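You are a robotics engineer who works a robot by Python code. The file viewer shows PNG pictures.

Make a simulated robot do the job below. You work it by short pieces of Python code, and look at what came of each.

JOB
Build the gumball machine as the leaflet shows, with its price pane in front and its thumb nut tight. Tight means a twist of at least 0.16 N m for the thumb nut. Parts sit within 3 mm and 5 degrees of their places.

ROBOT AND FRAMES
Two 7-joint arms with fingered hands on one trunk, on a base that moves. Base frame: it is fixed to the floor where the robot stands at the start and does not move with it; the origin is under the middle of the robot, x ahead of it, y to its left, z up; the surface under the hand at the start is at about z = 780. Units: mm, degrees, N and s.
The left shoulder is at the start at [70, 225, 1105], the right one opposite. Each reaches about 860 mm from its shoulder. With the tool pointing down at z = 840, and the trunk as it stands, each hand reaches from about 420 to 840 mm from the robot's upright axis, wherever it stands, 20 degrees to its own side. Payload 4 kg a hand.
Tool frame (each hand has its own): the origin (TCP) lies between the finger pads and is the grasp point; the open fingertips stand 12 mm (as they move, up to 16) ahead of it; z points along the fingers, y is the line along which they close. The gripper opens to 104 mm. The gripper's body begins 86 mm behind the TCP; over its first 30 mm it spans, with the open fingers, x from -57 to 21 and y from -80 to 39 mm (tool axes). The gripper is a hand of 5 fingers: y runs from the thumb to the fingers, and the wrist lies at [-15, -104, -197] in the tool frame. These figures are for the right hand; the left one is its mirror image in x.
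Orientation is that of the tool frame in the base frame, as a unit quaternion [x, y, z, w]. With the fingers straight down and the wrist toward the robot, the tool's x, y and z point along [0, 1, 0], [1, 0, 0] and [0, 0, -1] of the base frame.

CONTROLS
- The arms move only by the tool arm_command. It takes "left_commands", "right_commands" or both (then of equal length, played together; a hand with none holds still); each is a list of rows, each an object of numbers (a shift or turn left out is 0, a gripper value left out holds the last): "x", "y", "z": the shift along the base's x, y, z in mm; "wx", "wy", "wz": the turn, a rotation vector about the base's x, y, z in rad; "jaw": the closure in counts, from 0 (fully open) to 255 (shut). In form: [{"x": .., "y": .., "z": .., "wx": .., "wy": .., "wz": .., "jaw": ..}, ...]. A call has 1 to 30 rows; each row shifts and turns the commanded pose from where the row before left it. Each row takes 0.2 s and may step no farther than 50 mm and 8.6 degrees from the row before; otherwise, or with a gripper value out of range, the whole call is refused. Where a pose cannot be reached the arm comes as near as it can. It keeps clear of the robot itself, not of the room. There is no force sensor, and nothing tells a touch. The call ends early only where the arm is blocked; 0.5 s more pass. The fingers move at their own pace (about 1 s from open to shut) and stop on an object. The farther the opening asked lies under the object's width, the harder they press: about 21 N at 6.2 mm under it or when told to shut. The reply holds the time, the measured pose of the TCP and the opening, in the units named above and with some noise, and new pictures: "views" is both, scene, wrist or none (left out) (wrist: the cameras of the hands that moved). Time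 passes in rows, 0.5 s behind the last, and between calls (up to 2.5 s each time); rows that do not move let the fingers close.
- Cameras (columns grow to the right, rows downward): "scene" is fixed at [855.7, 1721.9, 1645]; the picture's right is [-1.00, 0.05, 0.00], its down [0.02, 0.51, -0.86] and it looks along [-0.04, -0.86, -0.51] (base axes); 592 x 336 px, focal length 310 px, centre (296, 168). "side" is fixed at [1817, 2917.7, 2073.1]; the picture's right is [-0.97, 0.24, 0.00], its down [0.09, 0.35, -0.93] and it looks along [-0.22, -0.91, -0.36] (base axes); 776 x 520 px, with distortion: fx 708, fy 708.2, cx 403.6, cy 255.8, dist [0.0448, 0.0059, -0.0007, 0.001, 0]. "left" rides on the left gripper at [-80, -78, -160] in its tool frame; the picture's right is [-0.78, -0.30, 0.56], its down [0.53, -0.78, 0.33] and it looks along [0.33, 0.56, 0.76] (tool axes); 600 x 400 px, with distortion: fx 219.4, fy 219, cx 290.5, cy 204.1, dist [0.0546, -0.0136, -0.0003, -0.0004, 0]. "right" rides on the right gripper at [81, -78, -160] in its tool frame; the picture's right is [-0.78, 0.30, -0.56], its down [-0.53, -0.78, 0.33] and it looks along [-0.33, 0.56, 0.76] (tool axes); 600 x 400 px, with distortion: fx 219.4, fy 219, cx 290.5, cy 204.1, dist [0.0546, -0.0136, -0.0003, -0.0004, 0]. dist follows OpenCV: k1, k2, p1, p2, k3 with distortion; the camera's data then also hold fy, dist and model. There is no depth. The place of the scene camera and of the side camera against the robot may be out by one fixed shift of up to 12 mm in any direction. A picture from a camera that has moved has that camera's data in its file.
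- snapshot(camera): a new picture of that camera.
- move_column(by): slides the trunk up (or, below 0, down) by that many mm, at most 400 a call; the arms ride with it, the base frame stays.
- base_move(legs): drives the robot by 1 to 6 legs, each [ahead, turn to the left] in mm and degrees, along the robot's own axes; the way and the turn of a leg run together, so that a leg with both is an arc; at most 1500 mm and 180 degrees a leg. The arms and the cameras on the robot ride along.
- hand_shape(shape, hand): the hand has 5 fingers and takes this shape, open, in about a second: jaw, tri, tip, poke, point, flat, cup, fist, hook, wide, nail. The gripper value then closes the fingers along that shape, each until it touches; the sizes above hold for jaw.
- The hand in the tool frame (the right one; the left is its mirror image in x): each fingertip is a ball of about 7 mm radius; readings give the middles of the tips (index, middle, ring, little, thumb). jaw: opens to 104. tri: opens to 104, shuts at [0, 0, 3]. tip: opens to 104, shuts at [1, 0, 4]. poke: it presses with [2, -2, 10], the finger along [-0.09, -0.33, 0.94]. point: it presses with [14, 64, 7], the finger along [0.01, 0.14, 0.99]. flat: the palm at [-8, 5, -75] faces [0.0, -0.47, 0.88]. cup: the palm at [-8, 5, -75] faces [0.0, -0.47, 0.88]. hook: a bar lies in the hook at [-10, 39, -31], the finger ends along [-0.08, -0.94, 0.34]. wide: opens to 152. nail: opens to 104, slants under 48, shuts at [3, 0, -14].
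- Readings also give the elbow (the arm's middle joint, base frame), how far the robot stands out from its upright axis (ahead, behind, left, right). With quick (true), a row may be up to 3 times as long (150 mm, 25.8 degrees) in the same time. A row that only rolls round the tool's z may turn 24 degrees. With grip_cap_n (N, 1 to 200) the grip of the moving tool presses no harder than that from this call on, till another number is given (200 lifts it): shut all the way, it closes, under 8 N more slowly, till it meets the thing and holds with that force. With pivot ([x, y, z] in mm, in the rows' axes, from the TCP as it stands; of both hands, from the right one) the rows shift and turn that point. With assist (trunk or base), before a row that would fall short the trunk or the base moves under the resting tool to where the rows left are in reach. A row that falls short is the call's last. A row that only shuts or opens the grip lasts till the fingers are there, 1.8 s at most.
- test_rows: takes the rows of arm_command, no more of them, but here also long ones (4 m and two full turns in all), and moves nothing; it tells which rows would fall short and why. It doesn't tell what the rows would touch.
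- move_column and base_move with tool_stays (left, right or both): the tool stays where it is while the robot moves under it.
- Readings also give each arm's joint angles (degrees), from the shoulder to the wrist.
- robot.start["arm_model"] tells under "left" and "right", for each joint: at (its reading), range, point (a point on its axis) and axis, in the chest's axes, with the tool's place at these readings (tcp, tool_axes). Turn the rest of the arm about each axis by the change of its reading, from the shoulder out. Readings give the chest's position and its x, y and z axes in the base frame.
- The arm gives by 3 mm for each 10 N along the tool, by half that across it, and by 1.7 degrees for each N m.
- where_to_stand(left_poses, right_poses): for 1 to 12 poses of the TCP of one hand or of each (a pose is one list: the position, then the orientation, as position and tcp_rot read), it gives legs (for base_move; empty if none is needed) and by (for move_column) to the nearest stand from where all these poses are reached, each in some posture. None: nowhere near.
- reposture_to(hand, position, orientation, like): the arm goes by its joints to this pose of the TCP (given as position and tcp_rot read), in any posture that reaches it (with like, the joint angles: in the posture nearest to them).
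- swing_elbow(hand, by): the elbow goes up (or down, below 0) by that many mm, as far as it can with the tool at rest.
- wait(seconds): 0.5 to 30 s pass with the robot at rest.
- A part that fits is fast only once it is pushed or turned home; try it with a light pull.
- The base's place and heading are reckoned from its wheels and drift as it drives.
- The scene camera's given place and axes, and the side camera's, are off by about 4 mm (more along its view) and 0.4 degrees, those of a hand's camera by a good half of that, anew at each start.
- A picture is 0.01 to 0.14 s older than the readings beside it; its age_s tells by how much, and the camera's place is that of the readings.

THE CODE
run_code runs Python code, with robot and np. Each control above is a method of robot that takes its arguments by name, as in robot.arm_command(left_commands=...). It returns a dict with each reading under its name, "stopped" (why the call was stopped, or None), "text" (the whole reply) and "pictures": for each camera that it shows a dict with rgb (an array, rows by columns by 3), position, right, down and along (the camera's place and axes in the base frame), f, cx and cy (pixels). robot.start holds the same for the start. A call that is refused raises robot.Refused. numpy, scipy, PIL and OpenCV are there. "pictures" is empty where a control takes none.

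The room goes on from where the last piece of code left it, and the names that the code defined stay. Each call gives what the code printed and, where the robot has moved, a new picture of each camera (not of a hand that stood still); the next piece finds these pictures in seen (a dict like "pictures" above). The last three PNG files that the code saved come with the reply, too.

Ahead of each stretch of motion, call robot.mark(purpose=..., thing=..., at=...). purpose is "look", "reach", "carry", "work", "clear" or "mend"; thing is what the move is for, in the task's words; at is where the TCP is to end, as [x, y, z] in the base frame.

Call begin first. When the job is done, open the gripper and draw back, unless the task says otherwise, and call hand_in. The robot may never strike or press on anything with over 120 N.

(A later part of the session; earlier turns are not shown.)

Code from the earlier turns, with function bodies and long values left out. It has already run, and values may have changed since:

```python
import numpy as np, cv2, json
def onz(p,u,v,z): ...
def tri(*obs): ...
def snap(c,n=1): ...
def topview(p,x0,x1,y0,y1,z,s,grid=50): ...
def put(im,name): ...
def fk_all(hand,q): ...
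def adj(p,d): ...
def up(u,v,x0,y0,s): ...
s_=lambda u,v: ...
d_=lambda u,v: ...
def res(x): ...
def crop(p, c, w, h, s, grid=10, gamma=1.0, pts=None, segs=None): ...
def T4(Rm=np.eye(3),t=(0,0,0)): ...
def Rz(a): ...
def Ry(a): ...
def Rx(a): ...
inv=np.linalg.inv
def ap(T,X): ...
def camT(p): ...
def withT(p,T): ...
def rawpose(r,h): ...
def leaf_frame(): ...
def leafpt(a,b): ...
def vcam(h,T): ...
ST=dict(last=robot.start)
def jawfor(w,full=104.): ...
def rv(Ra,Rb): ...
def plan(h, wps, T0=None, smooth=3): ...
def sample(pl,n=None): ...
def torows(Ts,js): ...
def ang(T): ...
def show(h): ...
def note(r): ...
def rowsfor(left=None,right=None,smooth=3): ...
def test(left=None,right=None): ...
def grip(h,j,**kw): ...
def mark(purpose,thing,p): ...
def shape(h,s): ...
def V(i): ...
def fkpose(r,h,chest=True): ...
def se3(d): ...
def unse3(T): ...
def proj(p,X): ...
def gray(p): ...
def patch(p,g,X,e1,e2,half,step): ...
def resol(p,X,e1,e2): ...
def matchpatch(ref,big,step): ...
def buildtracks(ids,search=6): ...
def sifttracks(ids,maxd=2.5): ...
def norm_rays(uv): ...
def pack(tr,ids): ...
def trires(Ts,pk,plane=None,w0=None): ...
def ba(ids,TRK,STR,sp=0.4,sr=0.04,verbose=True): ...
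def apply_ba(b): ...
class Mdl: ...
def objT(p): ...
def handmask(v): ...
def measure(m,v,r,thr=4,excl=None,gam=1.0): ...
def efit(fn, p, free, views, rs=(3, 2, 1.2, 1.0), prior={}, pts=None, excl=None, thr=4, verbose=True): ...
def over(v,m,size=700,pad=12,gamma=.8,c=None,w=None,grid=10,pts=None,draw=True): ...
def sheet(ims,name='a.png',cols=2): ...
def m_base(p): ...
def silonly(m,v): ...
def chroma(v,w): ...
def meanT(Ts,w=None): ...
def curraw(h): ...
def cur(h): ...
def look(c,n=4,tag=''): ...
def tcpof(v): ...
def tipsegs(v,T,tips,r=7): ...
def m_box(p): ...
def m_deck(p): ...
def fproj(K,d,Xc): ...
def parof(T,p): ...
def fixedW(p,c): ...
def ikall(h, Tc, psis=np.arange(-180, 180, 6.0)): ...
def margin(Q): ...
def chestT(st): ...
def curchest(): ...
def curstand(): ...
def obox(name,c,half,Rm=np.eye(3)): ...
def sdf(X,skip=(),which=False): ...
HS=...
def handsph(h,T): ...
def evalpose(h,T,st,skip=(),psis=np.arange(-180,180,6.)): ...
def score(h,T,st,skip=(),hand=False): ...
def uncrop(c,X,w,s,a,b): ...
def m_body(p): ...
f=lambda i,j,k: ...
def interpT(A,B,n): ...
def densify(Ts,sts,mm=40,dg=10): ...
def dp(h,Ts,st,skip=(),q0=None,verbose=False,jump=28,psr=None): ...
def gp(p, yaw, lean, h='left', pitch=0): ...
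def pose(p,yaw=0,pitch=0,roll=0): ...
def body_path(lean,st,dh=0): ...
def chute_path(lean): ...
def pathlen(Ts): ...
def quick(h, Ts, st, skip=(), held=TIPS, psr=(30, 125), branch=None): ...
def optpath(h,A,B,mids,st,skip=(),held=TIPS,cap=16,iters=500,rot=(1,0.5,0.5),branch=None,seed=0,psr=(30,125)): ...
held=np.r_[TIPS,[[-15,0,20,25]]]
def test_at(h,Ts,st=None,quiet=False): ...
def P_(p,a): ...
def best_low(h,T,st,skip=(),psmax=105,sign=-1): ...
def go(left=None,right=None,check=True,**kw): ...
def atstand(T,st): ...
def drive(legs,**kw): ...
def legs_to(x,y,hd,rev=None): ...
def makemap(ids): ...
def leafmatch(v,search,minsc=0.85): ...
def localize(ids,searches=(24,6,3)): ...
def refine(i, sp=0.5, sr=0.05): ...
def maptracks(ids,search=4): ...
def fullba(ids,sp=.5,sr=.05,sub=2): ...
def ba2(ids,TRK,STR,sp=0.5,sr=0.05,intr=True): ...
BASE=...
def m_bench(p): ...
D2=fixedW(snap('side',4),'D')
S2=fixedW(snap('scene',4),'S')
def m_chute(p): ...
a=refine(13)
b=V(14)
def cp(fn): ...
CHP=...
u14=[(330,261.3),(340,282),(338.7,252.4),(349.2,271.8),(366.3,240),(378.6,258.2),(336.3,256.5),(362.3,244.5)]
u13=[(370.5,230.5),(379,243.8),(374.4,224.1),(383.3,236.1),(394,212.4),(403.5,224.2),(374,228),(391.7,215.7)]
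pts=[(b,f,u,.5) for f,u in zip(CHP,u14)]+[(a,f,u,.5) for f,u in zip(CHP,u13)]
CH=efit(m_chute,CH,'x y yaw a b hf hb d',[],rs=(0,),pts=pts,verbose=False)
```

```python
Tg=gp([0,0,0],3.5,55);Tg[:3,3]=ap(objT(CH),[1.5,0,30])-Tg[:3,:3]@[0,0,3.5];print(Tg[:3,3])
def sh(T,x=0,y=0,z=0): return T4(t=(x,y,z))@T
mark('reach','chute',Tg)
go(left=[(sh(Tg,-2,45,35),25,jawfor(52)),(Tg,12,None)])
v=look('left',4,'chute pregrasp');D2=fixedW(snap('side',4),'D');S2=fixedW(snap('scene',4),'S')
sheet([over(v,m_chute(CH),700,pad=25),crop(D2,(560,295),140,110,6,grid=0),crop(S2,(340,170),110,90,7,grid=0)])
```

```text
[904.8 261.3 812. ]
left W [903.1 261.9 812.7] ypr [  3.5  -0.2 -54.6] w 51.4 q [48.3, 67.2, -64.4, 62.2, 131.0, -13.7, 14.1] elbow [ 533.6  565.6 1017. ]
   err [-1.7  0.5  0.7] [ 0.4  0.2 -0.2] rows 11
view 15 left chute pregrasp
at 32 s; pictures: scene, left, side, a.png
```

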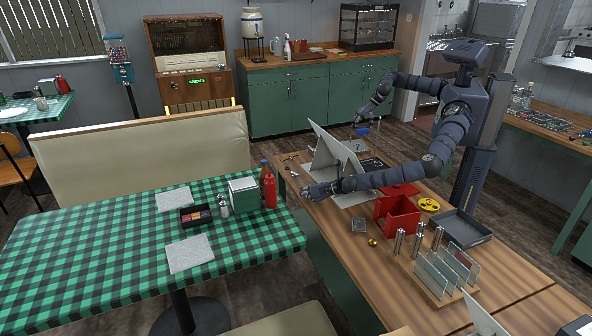

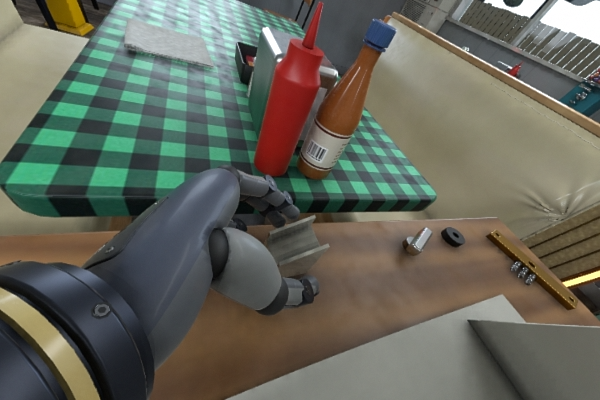

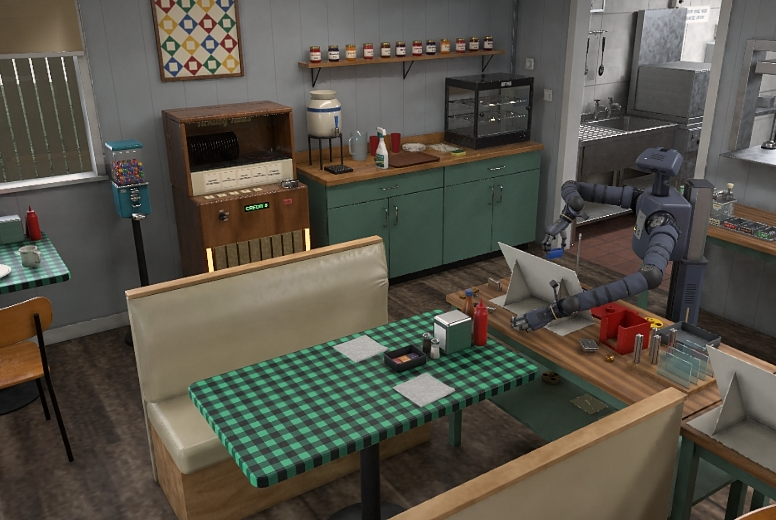

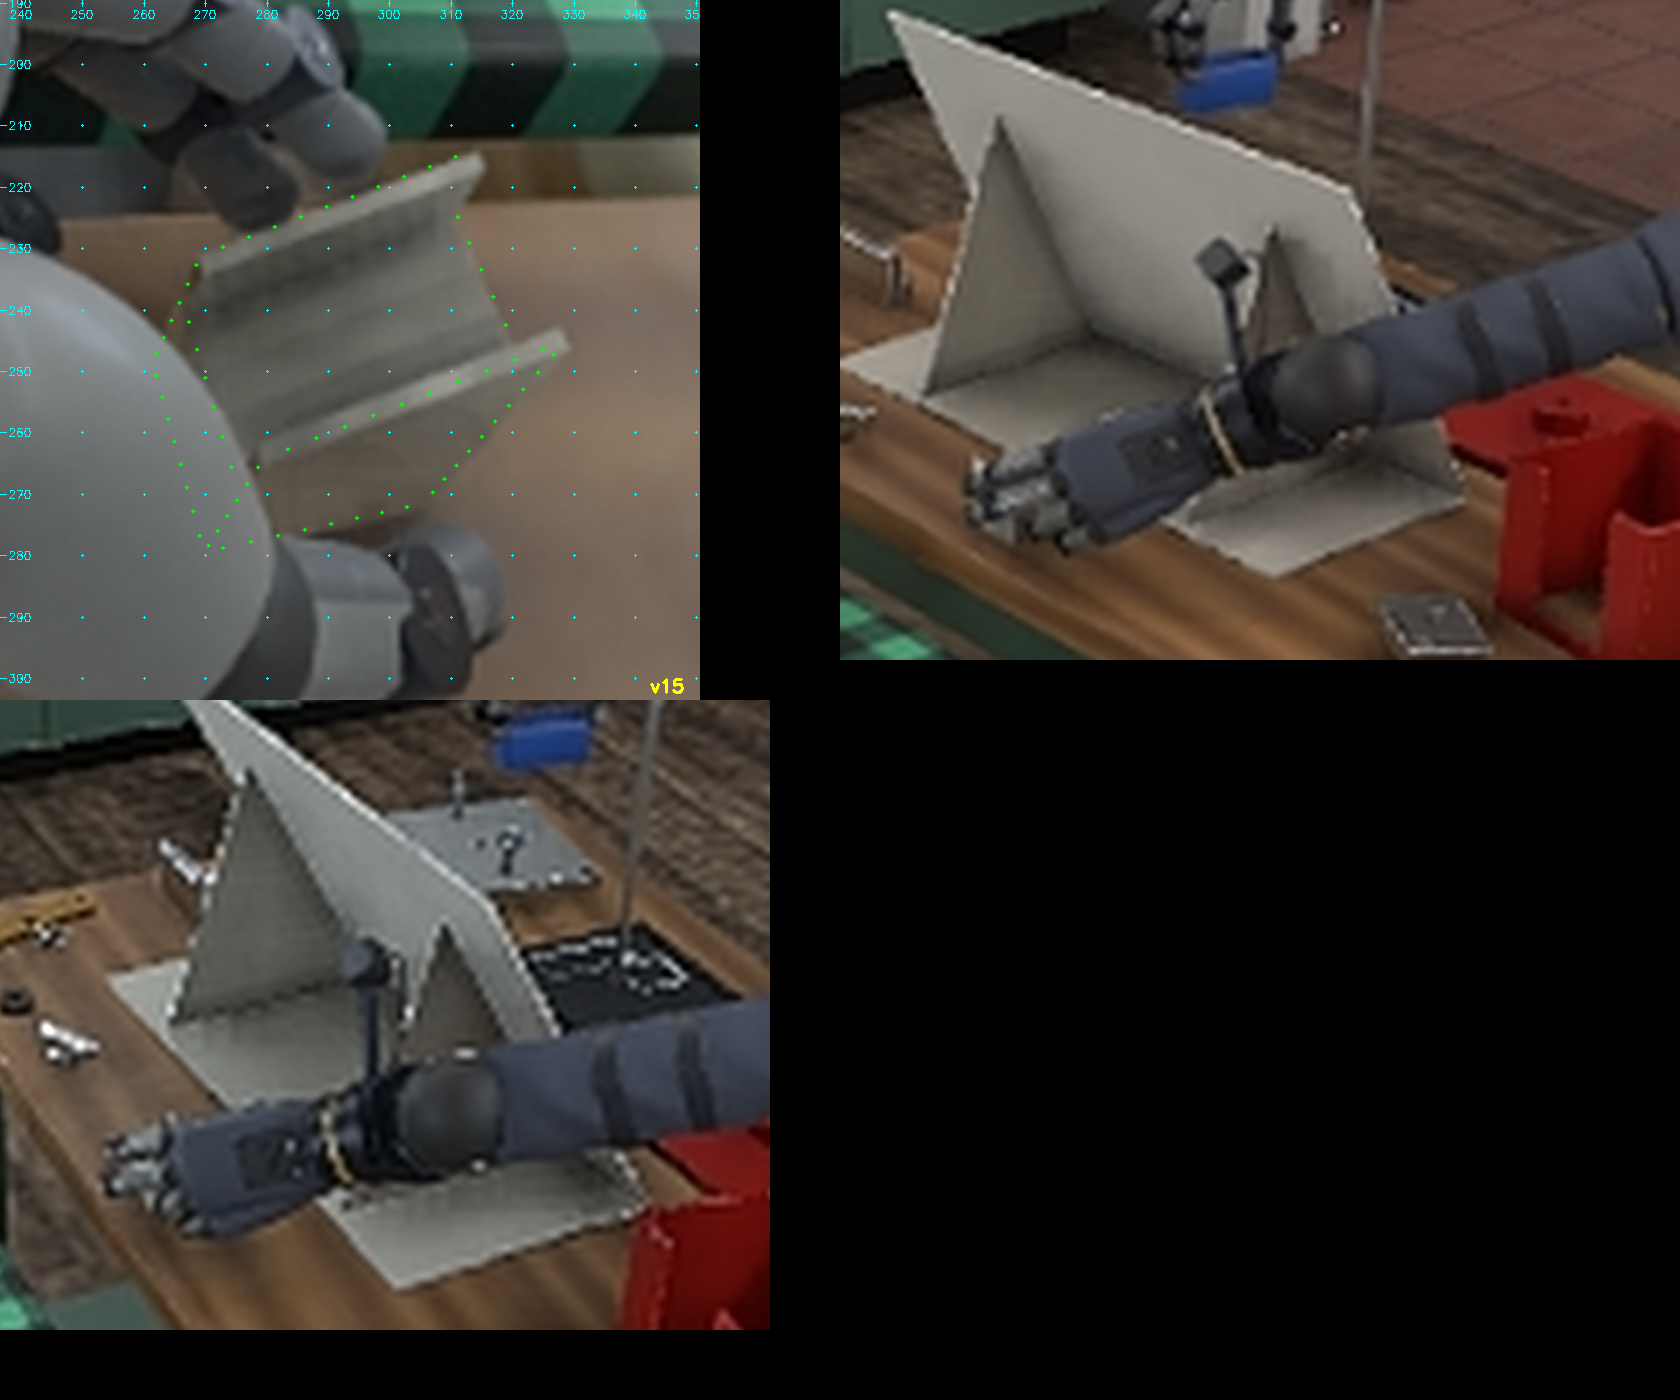

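```python
HS[12]=[84,-83,-167,26];HS[13]=[62,-82,-166,12];HS[14]=[35,-80,-162,12]
grip('left',255);
v=look('left',4,'chute gripped')
sheet([over(v,m_chute(CH),800,pad=25)],cols=1)
st=curstand();l=55
Ts=[gp([903,290,845],3,l),gp([850,450,935],0,l),gp([740,450,1000],5,l),gp([640,330,950],30,l),gp([540,260,900],60,l),gp([460,235,880],85,l),gp([440,185,875],90,l),gp([463,174,833],90,l)]
for zc in(1350,1400,1430):
    print(zc,end=' ');test_at('left',Ts,[(*st[:3],z) for z in [st[3]]*2+[zc-100]+[zc]*5])
```

```text
left W [903.2 262.1 812.2] ypr [  3.5  -0.2 -54.5] w 24.4 q [48.3, 67.2, -64.5, 62.2, 130.9, -13.6, 14.1] elbow [ 533.6  565.6 1017. ]
   tips [[-8.9, 19.8, 4.2], [6.9, 19.9, 4.4], [25.1, -7.5, -61.9], [35.1, -8.2, -67.2], [0.2, -21.9, 2.9]]
view 16 left chute gripped
1350 left every row is in reach
1400 left every row is in reach
1430 left every row is in reach
at 34 s; pictures: scene, left, side, a.png
```

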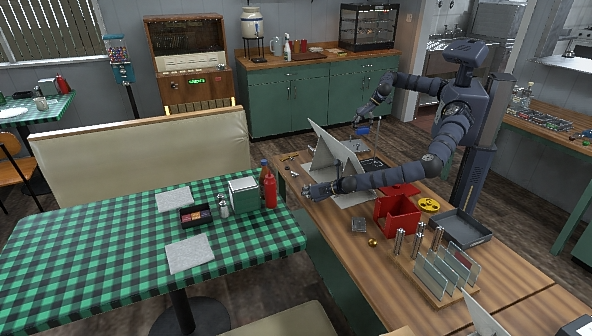

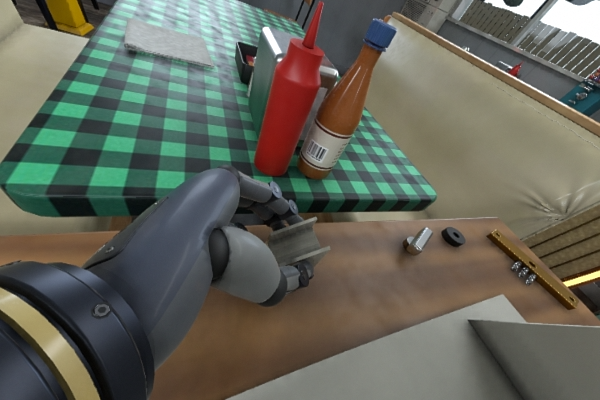

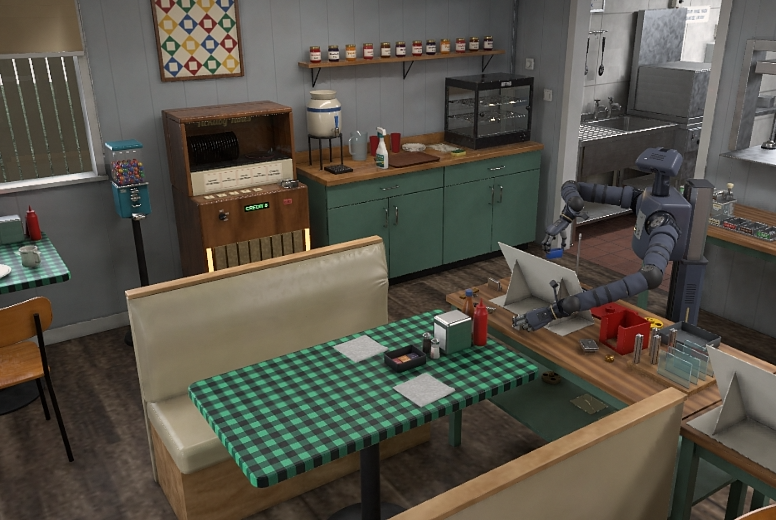

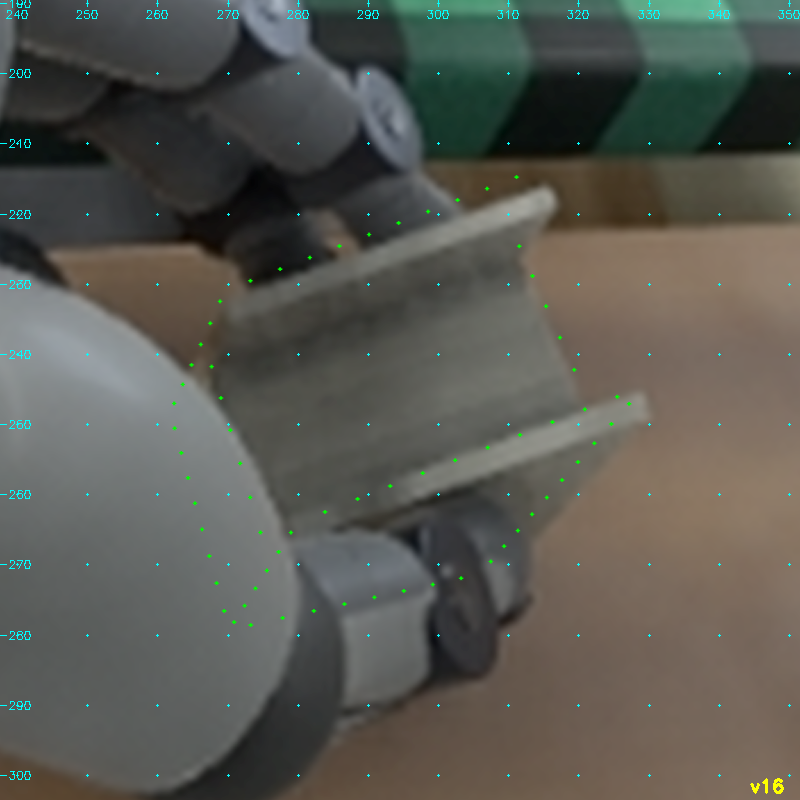

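```python
def column(by,**kw):
    r=note(robot.move_column(by=float(by),**kw));print('column',np.array(curstand()),r['trunk travel left (down, up)']);return r
TM=objT(dict(BASE,z=798.5))
mark('carry','chute',[463,174,832])
go(left=[(gp([904,272,832],3.5,55),12,None),(gp([902,300,850],3,55),22,None),(gp([860,450,925],0,55),35,None)])
column(270)
vA=look('left',4,'chute carried')
Ts=[gp([740,450,1085],5,l),gp([640,330,960],30,l),gp([540,265,900],60,l),gp([460,238,882],85,l),gp([442,190,872],90,l)]
print(quick('left',[cur('left')]+Ts,curstand(),('deckposts',),held).round())
test_at('left',Ts+[gp([463,174,832],90,l)])
sheet([crop(vA,(300,245),100,100,8)],cols=1)
```

```text
left W [860.5 449.5 924.4] ypr [  0.5  -0.2 -55.2] w 24.2 q [59.6, 95.4, -78.7, 69.9, 165.0, -33.0, -11.3] elbow [ 461.6  667.5 1110.8]
   err [ 0.5 -0.5 -0.6] [-0.2  0.1  0.3] rows 11
column [  58.6  281.8  -39.9 1368.7] [-867.0, 73.0]
view 17 left chute carried
[56. 54. 50. 29. 18. 15. 18. 17. 18. 25. 27. 29. 23.  6.  5.  5.  6.  1.]
left every row is in reach
at 42 s; pictures: scene, right, left, side, a.png
```

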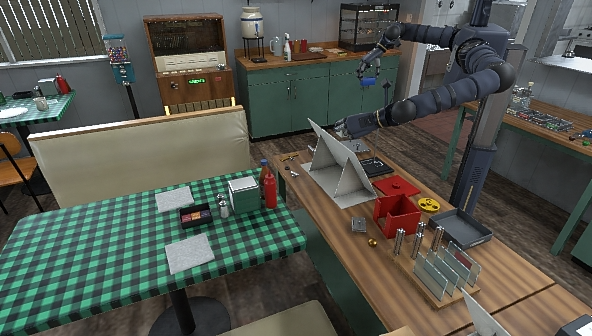

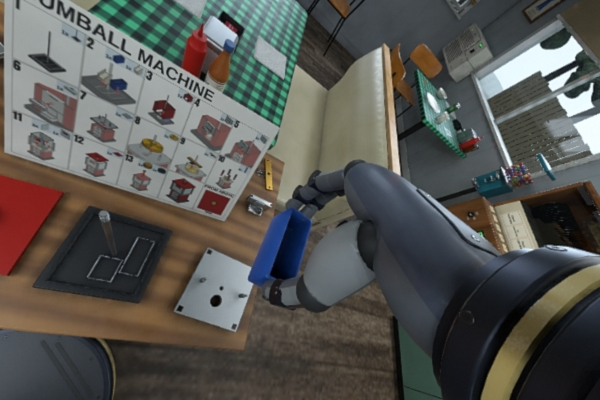

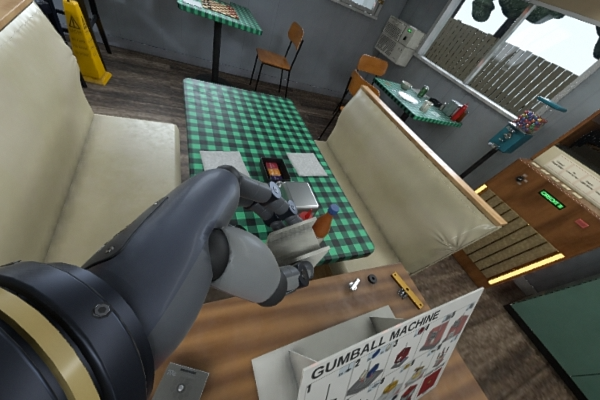

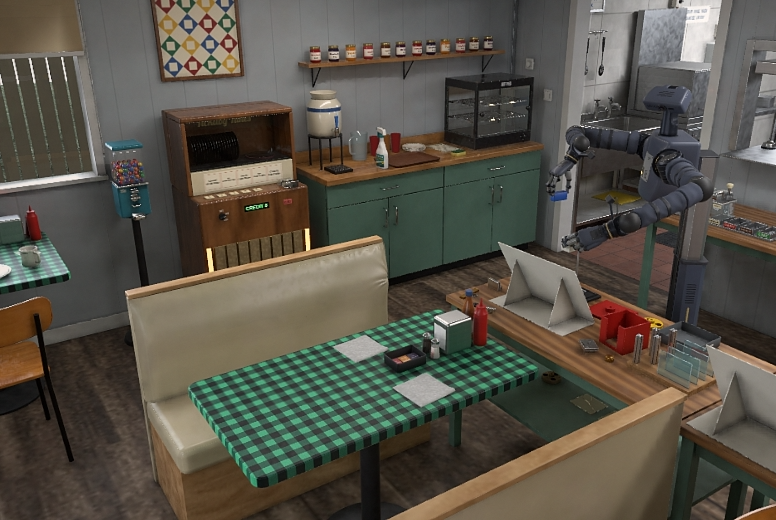

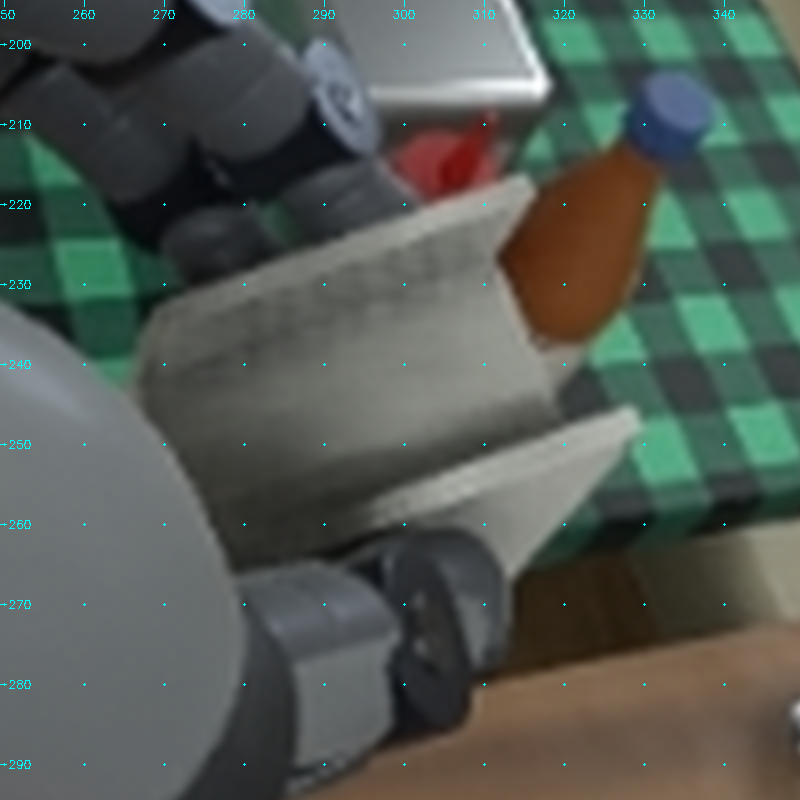

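```python
go(left=[(Ts[0],35,None),(Ts[1],32,None,6),(Ts[2],28,None,6)],right=[(pose([520,0,970],-5),35,None)])
print(ST['last']['text'][-600:])
test_at('left',Ts[3:]+[gp([463,174,832],90,l)])
```

```text
left W [539.1 266.1 901.8] ypr [ 59.5   0.5 -55. ] w 24.1 q [26.9, 43.2, -94.3, 108.4, 162.8, 112.8, 22.0] elbow [ 478.3  499.5 1141.2]
   err [-0.9  1.1  1.8] [ 0.2 -0.2 -0.1] rows 18
right W [519.1  -0.8 971.3] ypr [-5.   0.1 -0.2] w 60.1 q [70.9, 12.7, -101.4, 86.0, -141.0, 49.9, -120.9] elbow [ 166.2 -169.4 1259.5]
   err [-0.9 -0.8  1.3] [-0.2 -0.1 -0. ] rows 18
ingertips: [[7.9, 37.3, 4.3], [-7.4, 37.5, 4.1], [-25.3, -4.8, -65.9], [-37.0, -5.4, -71.0], [1.2, -40.4, 3.3]]
right_joint angles: [70.9, 12.7, -101.4, 86.0, -141.0, 49.9, -120.9]
right_elbow: [217.8, -105.8, 1259.5]
left joints allow a turn about the tool's z of: [210.0, -70.0]
right joints allow a turn about the tool's z of: [100.0, -30.0]
trunk travel left (down, up): [-867.0, 73.0]
robot x, y, heading: [-29.0, 290.0, -20.8]
stands out: [601.0, 270.0, 502.0, 346.0]
chest position: [-32.4, 285.5, 1370.6]
chest axes: [[0.9351, -0.3545, -0.0002], [0.3545, 0.9351, -0.0001], [0.0002, 0.0, 1.0]]
left every row is in reach
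at 46 s; pictures: scene, right, left, side
```

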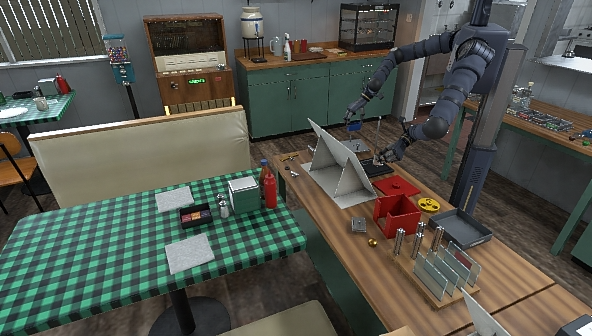

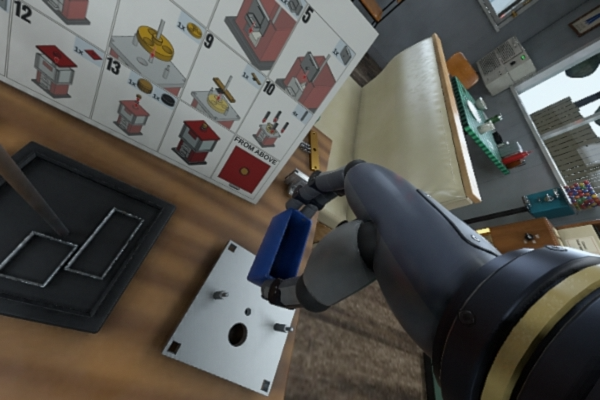

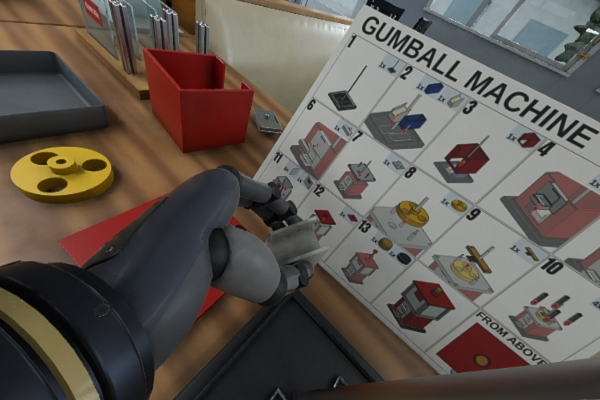

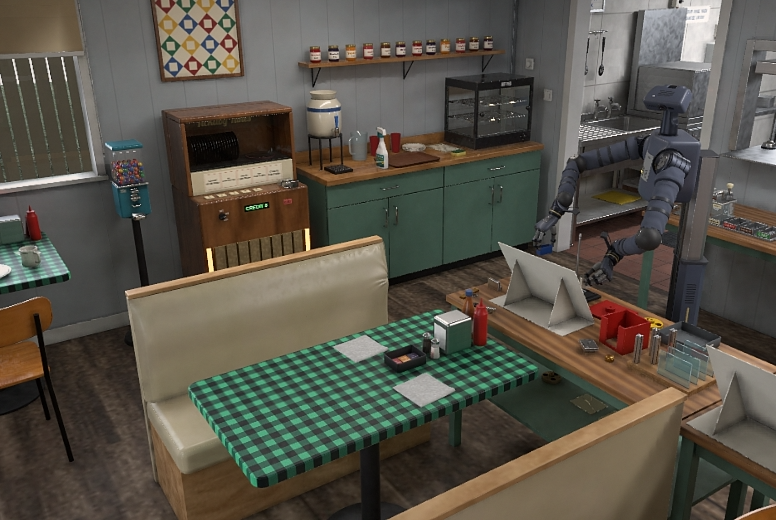

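```python
vB=look('left',6,'pass');
go(left=[(Ts[3],20,None,5),(gp([440,200,868],90,l),16,None,5),(gp([452,176,858],90,l),12,None)])
vl=look('left',4,'chute hover');vr=look('right',4,'chute hover')
vB=refine(vB['id']);vl=refine(vl['id']);vr=refine(vr['id'])
v16=V(16)
u16=[None,None,(270.3,233.3),None,(316.3,217.7),(329.8,247.3),None,(311.3,226.5)]
C2=efit(m_chute,CH,'x y yaw',[],rs=(0,),pts=[(v16,f,u,.5) for f,u in zip(CHP,u16) if u],verbose=False);print({k:round(v,1) for k,v in C2.items()})
HELDL=inv(tcpof(v16))@objT(C2)
Ch=parof(tcpof(vl)@HELDL,C2)
sheet([over(vl,m_chute(Ch),800,pad=25),over(vr,m_chute(Ch),800,pad=25),over(vl,m_base(BASE),800),over(vr,m_base(BASE),800)])
```

```text
view 18 left pass
left W [451.9 176.4 858. ] ypr [ 89.9  -0.  -55.4] w 24.3 q [1.6, -3.4, -44.1, 74.0, 126.7, 115.0, 7.9] elbow [ 251.3  369.4 1043.9]
   err [-0.1  0.4  0. ] [-0.  -0.4 -0.1] rows 13
view 19 left chute hover
view 20 right chute hover
view 18 n 403 fix [0.5, -0.04, -0.43, -0.04, 0.01, -0.03]
view 19 n 291 fix [-0.04, -0.55, 0.33, -0.06, -0.01, -0.08]
view 20 n 223 fix [0.65, 0.26, 0.93, -0.19, 0.01, 0.02]
{'x': 902.1, 'y': 260.6, 'z': 780, 'yaw': -88.2, 'a': 37.0, 'b': 31.3, 't': 2, 'hf': 31.4, 'hb': 52.6, 'd': 11.6}
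at 49 s; pictures: scene, left, side, a.png
```

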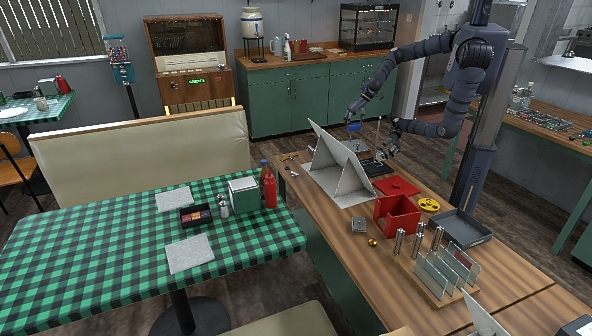

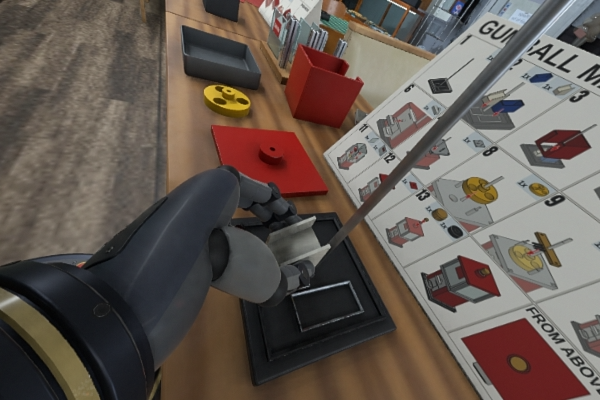

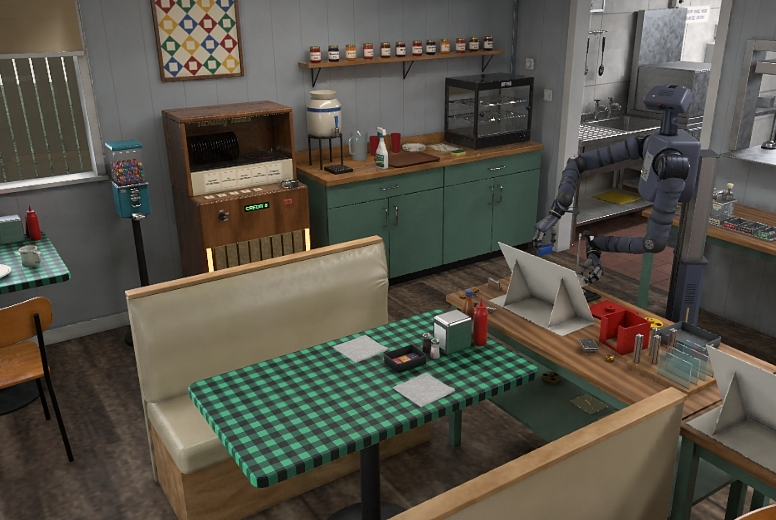

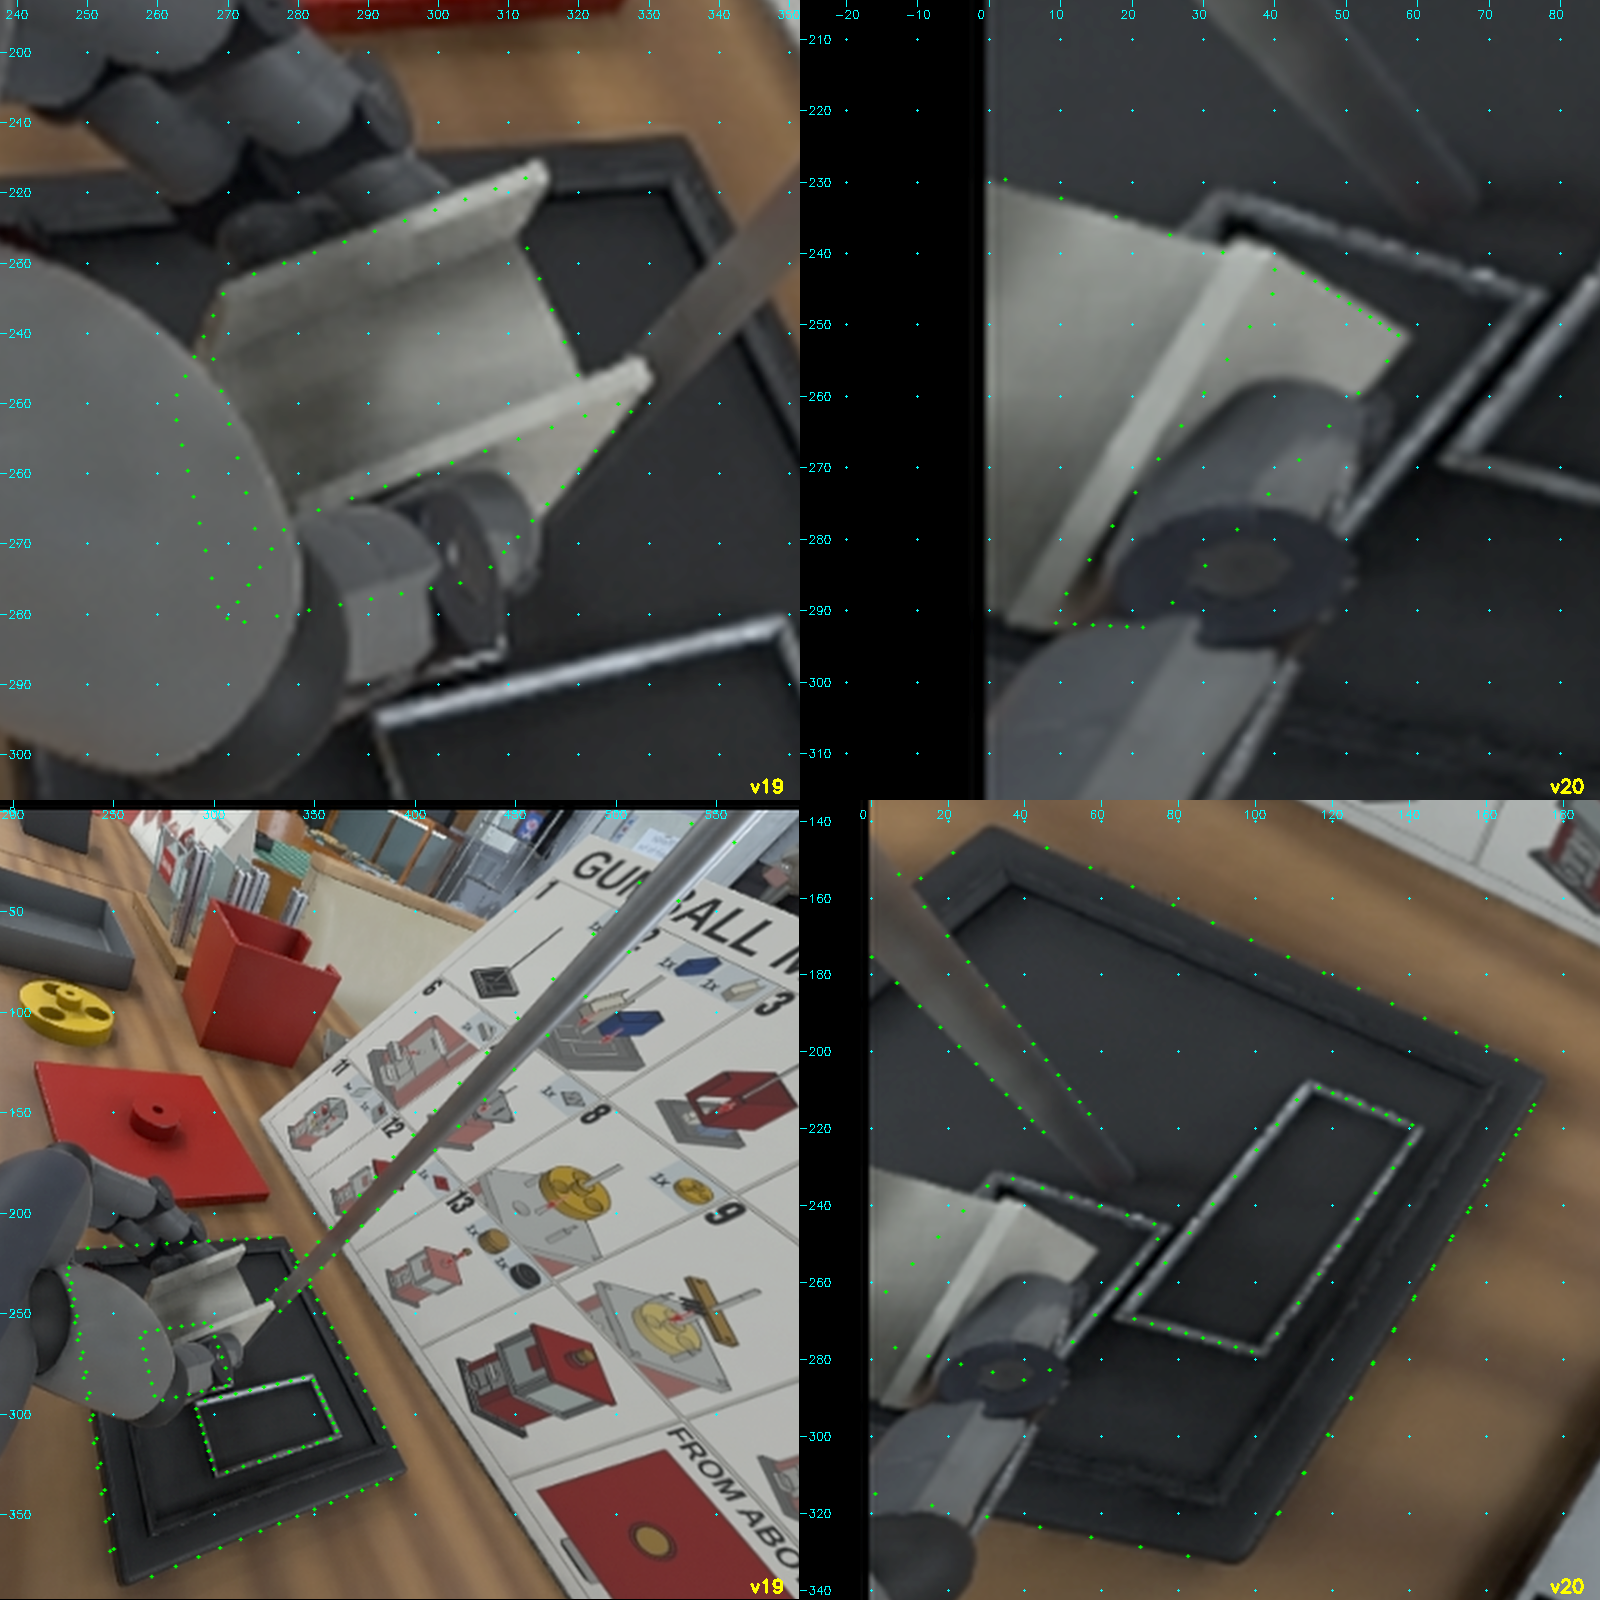

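```python
sheet([crop(vl,(320,295),190,190,5,grid=20,gamma=.5),crop(V(10),(140,255),280,230,3.5,grid=20,gamma=.5)])
sheet([crop(V(18),(280,345),220,110,6,grid=20,gamma=.5),crop(V(12),(100,215),220,180,6,grid=20,gamma=.5)],'b.png',1)
```

```text
at 49 s; pictures: a.png
```

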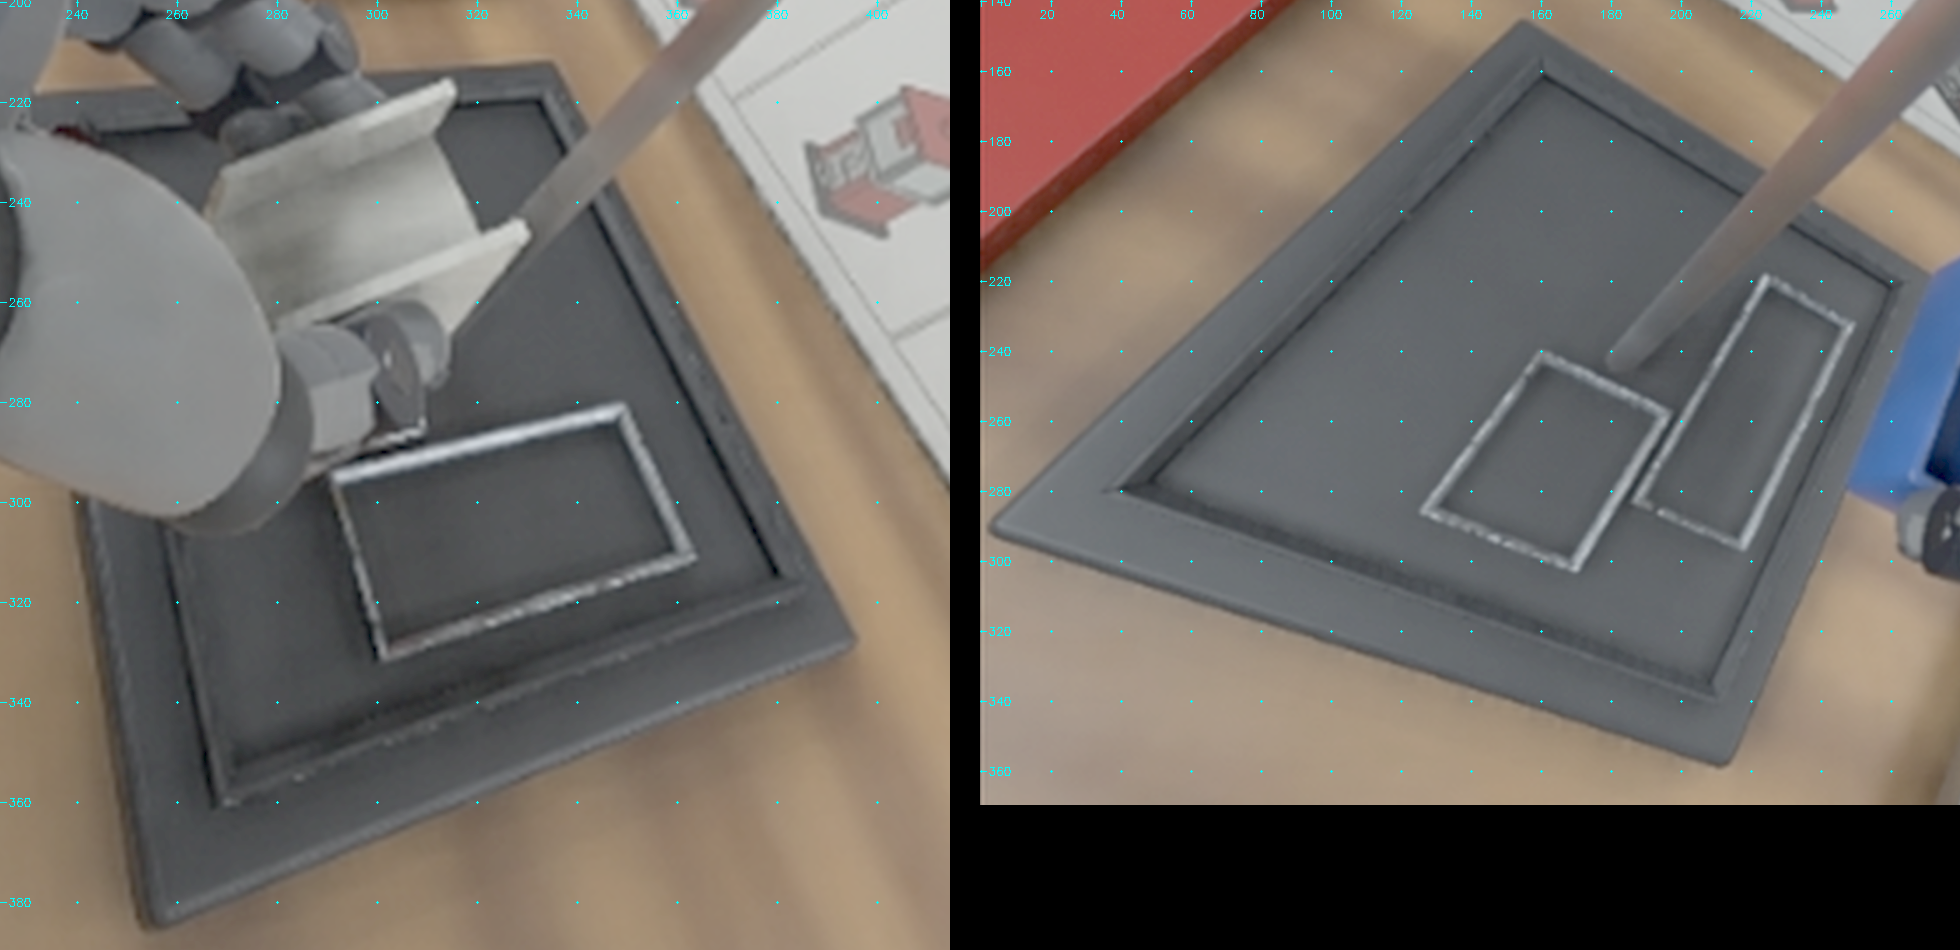

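```python
ims=[]
for i in(10,12,20):
    v=V(i);c=np.array([BASE['x'],BASE['y'],798.])
    segs=[np.array([[c[0]+4*np.cos(t),c[1]+4*np.sin(t),z] for t in np.linspace(0,6.3,25)]) for z in(794,800)]
    ims.append(crop(v,proj(v,c)[0],36,36,16,gamma=.5,segs=segs))
sheet(ims,cols=3)
def m_base2(p):
    m=Mdl();m.T=objT(p);a=p['a']/2
    m.box(-a,a,-a,a,-p['t'],0,14,0)
    m.rect(p['bx']-p['ba']/2,p['bx']+p['ba']/2,p['by']-p['bb']/2,p['by']+p['bb']/2,p['ph'],8,1,'pock')
    m.rect(p['cx']-p['ca']/2,p['cx']+p['ca']/2,-p['cb']/2,p['cb']/2,p['ph'],6,1,'pock')
    m.sil((0,0,40),(0,0,p['rh']-20),p['rr'],20,'rod');m.cyl(0,0,p['rr'],0,p['rh'])
    return m.fin()
for i in(10,12):refine(i)
B_=efit(m_base,dict(BASE,z=798,t=12,ph=3,a=158),'x y z yaw a t bx by ba bb cx ca cb ph rr',[V(i) for i in(0,2,10,12,18,19,20)],rs=(2,1.5,1),prior=dict(t=3,ph=2,rr=1))
sheet([over(V(19),m_base(B_),900,c=(320,295),w=190,gamma=.5),over(V(10),m_base(B_),900,c=(130,255),w=270,gamma=.5)],'b.png')
```

```text
view 10 n 187 fix [0.04, -0.0, -0.04, -0.0, -0.0, -0.01]
view 12 n 183 fix [-0.03, -0.06, 0.08, -0.0, 0.0, -0.0]
x=493.84(0.03) y=174.38(0.02) z=793.70(0.17) yaw=-0.14(0.04) a=159.59(0.08) t=5.34(0.76) bx=4.92(0.08) by=-38.83(0.05) ba=73.63(0.12) bb=31.93(0.09) cx=-30.04(0.07) ca=42.07(0.12) cb=36.08(0.11) ph=7.73(0.24) rr=4.01(0.02)
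   n/medres: [(0, 162, 0.14), (2, 119, 0.24), (10, 144, 0.2), (12, 144, 0.12), (18, 45, 0.29), (19, 129, 0.35), (20, 117, 0.18)]
at 49 s; pictures: a.png, b.png
```

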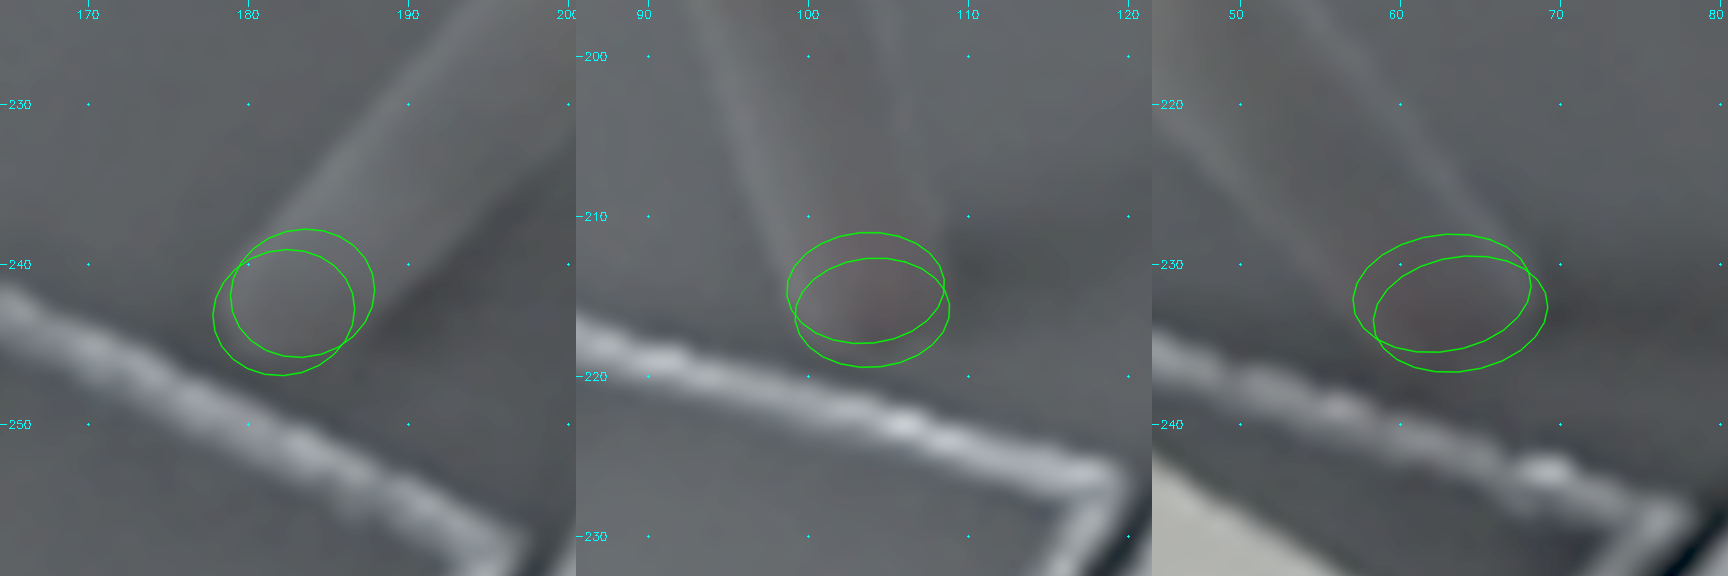

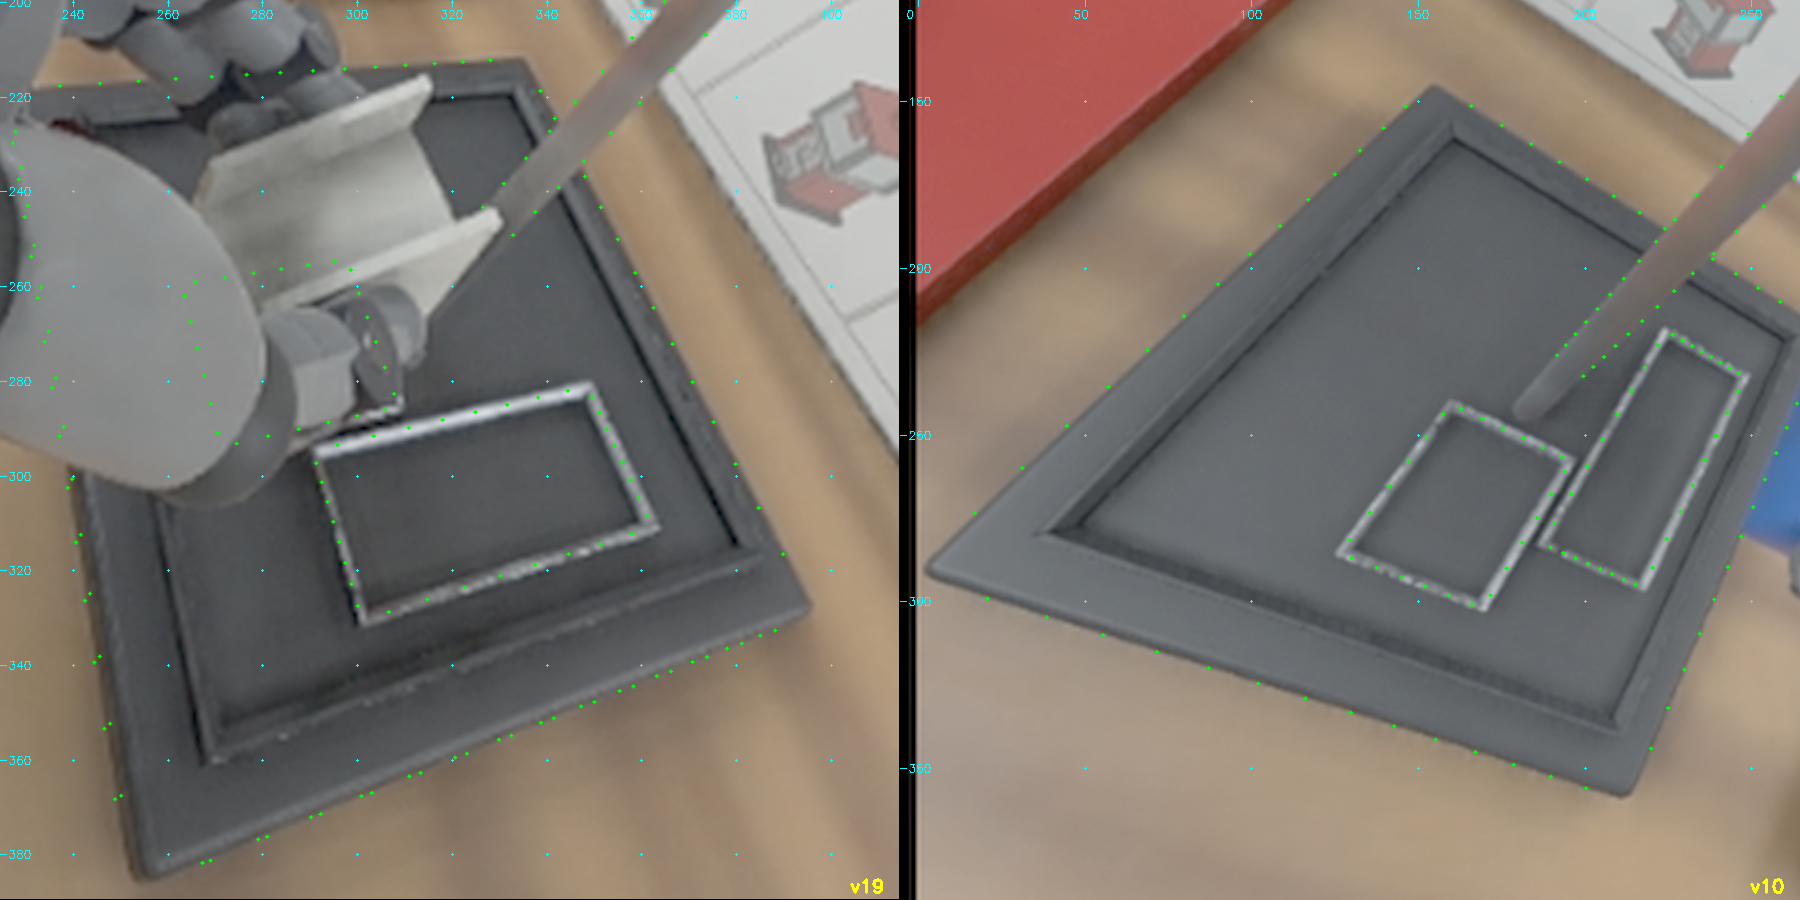

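```python
BASE=B_;TM=T4(Rz(BASE['yaw']),(BASE['x'],BASE['y'],800.))
vl,vr=V(19),V(20)
def cpp(x,y,z): return cp(lambda p:[x*p['a']/2,y(p),z(p)])
pts=[(vl,CHP[2],(269.7,233.3),.5),(vl,CHP[4],(315.3,217),.5),(vl,CHP[5],(329.8,245.5),.5),(vl,CHP[7],(310.7,226.3),.7),
     (vr,CHP[5],(37.3,238.7),.6),(vr,CHP[3],(5.5,292),.7),(vr,cp(lambda p:[p['a']/2,-p['b']/2,0]),(59,251.8),.5)]
Ch=efit(m_chute,Ch,'x y z yaw rx ry a b hf hb',[],rs=(0,),pts=pts,prior=dict(rx=1.5,ry=1.5,z=1,a=.6,b=.6,hf=1,hb=1),verbose=False);print({k:round(v,1) for k,v in Ch.items()})
print([(proj(v,f(Ch))[0]-u).round(1).tolist() for v,f,u,_ in pts])
def moveto(h,objnow,objtarget):
    return objtarget@inv(objnow)@cur(h)
Tf=moveto('left',objT(Ch),TM@T4(t=(BASE['cx'],0,0)));print(Tf[:3,3],ang(Tf))
test_at('left',[sh(Tf,z=10),Tf,sh(Tf,z=-2)])
```

```text
{'x': 453.5, 'y': 174.6, 'z': 826.3, 'yaw': 0.1, 'a': 37.5, 'b': 31.0, 't': 2, 'hf': 32.2, 'hb': 52.2, 'd': 11.6, 'ry': -0.4, 'rx': -2.5}
[[-0.0, 0.5], [0.0, -0.3], [-0.6, -0.4], [0.2, -0.9], [1.0, 0.6], [-0.2, -0.8], [-0.1, 0.1]]
[462.4 174.9 831.8] [ 86.2   4.3 -54.9]
left every row is in reach
at 49 s; pictures: scene, side
```

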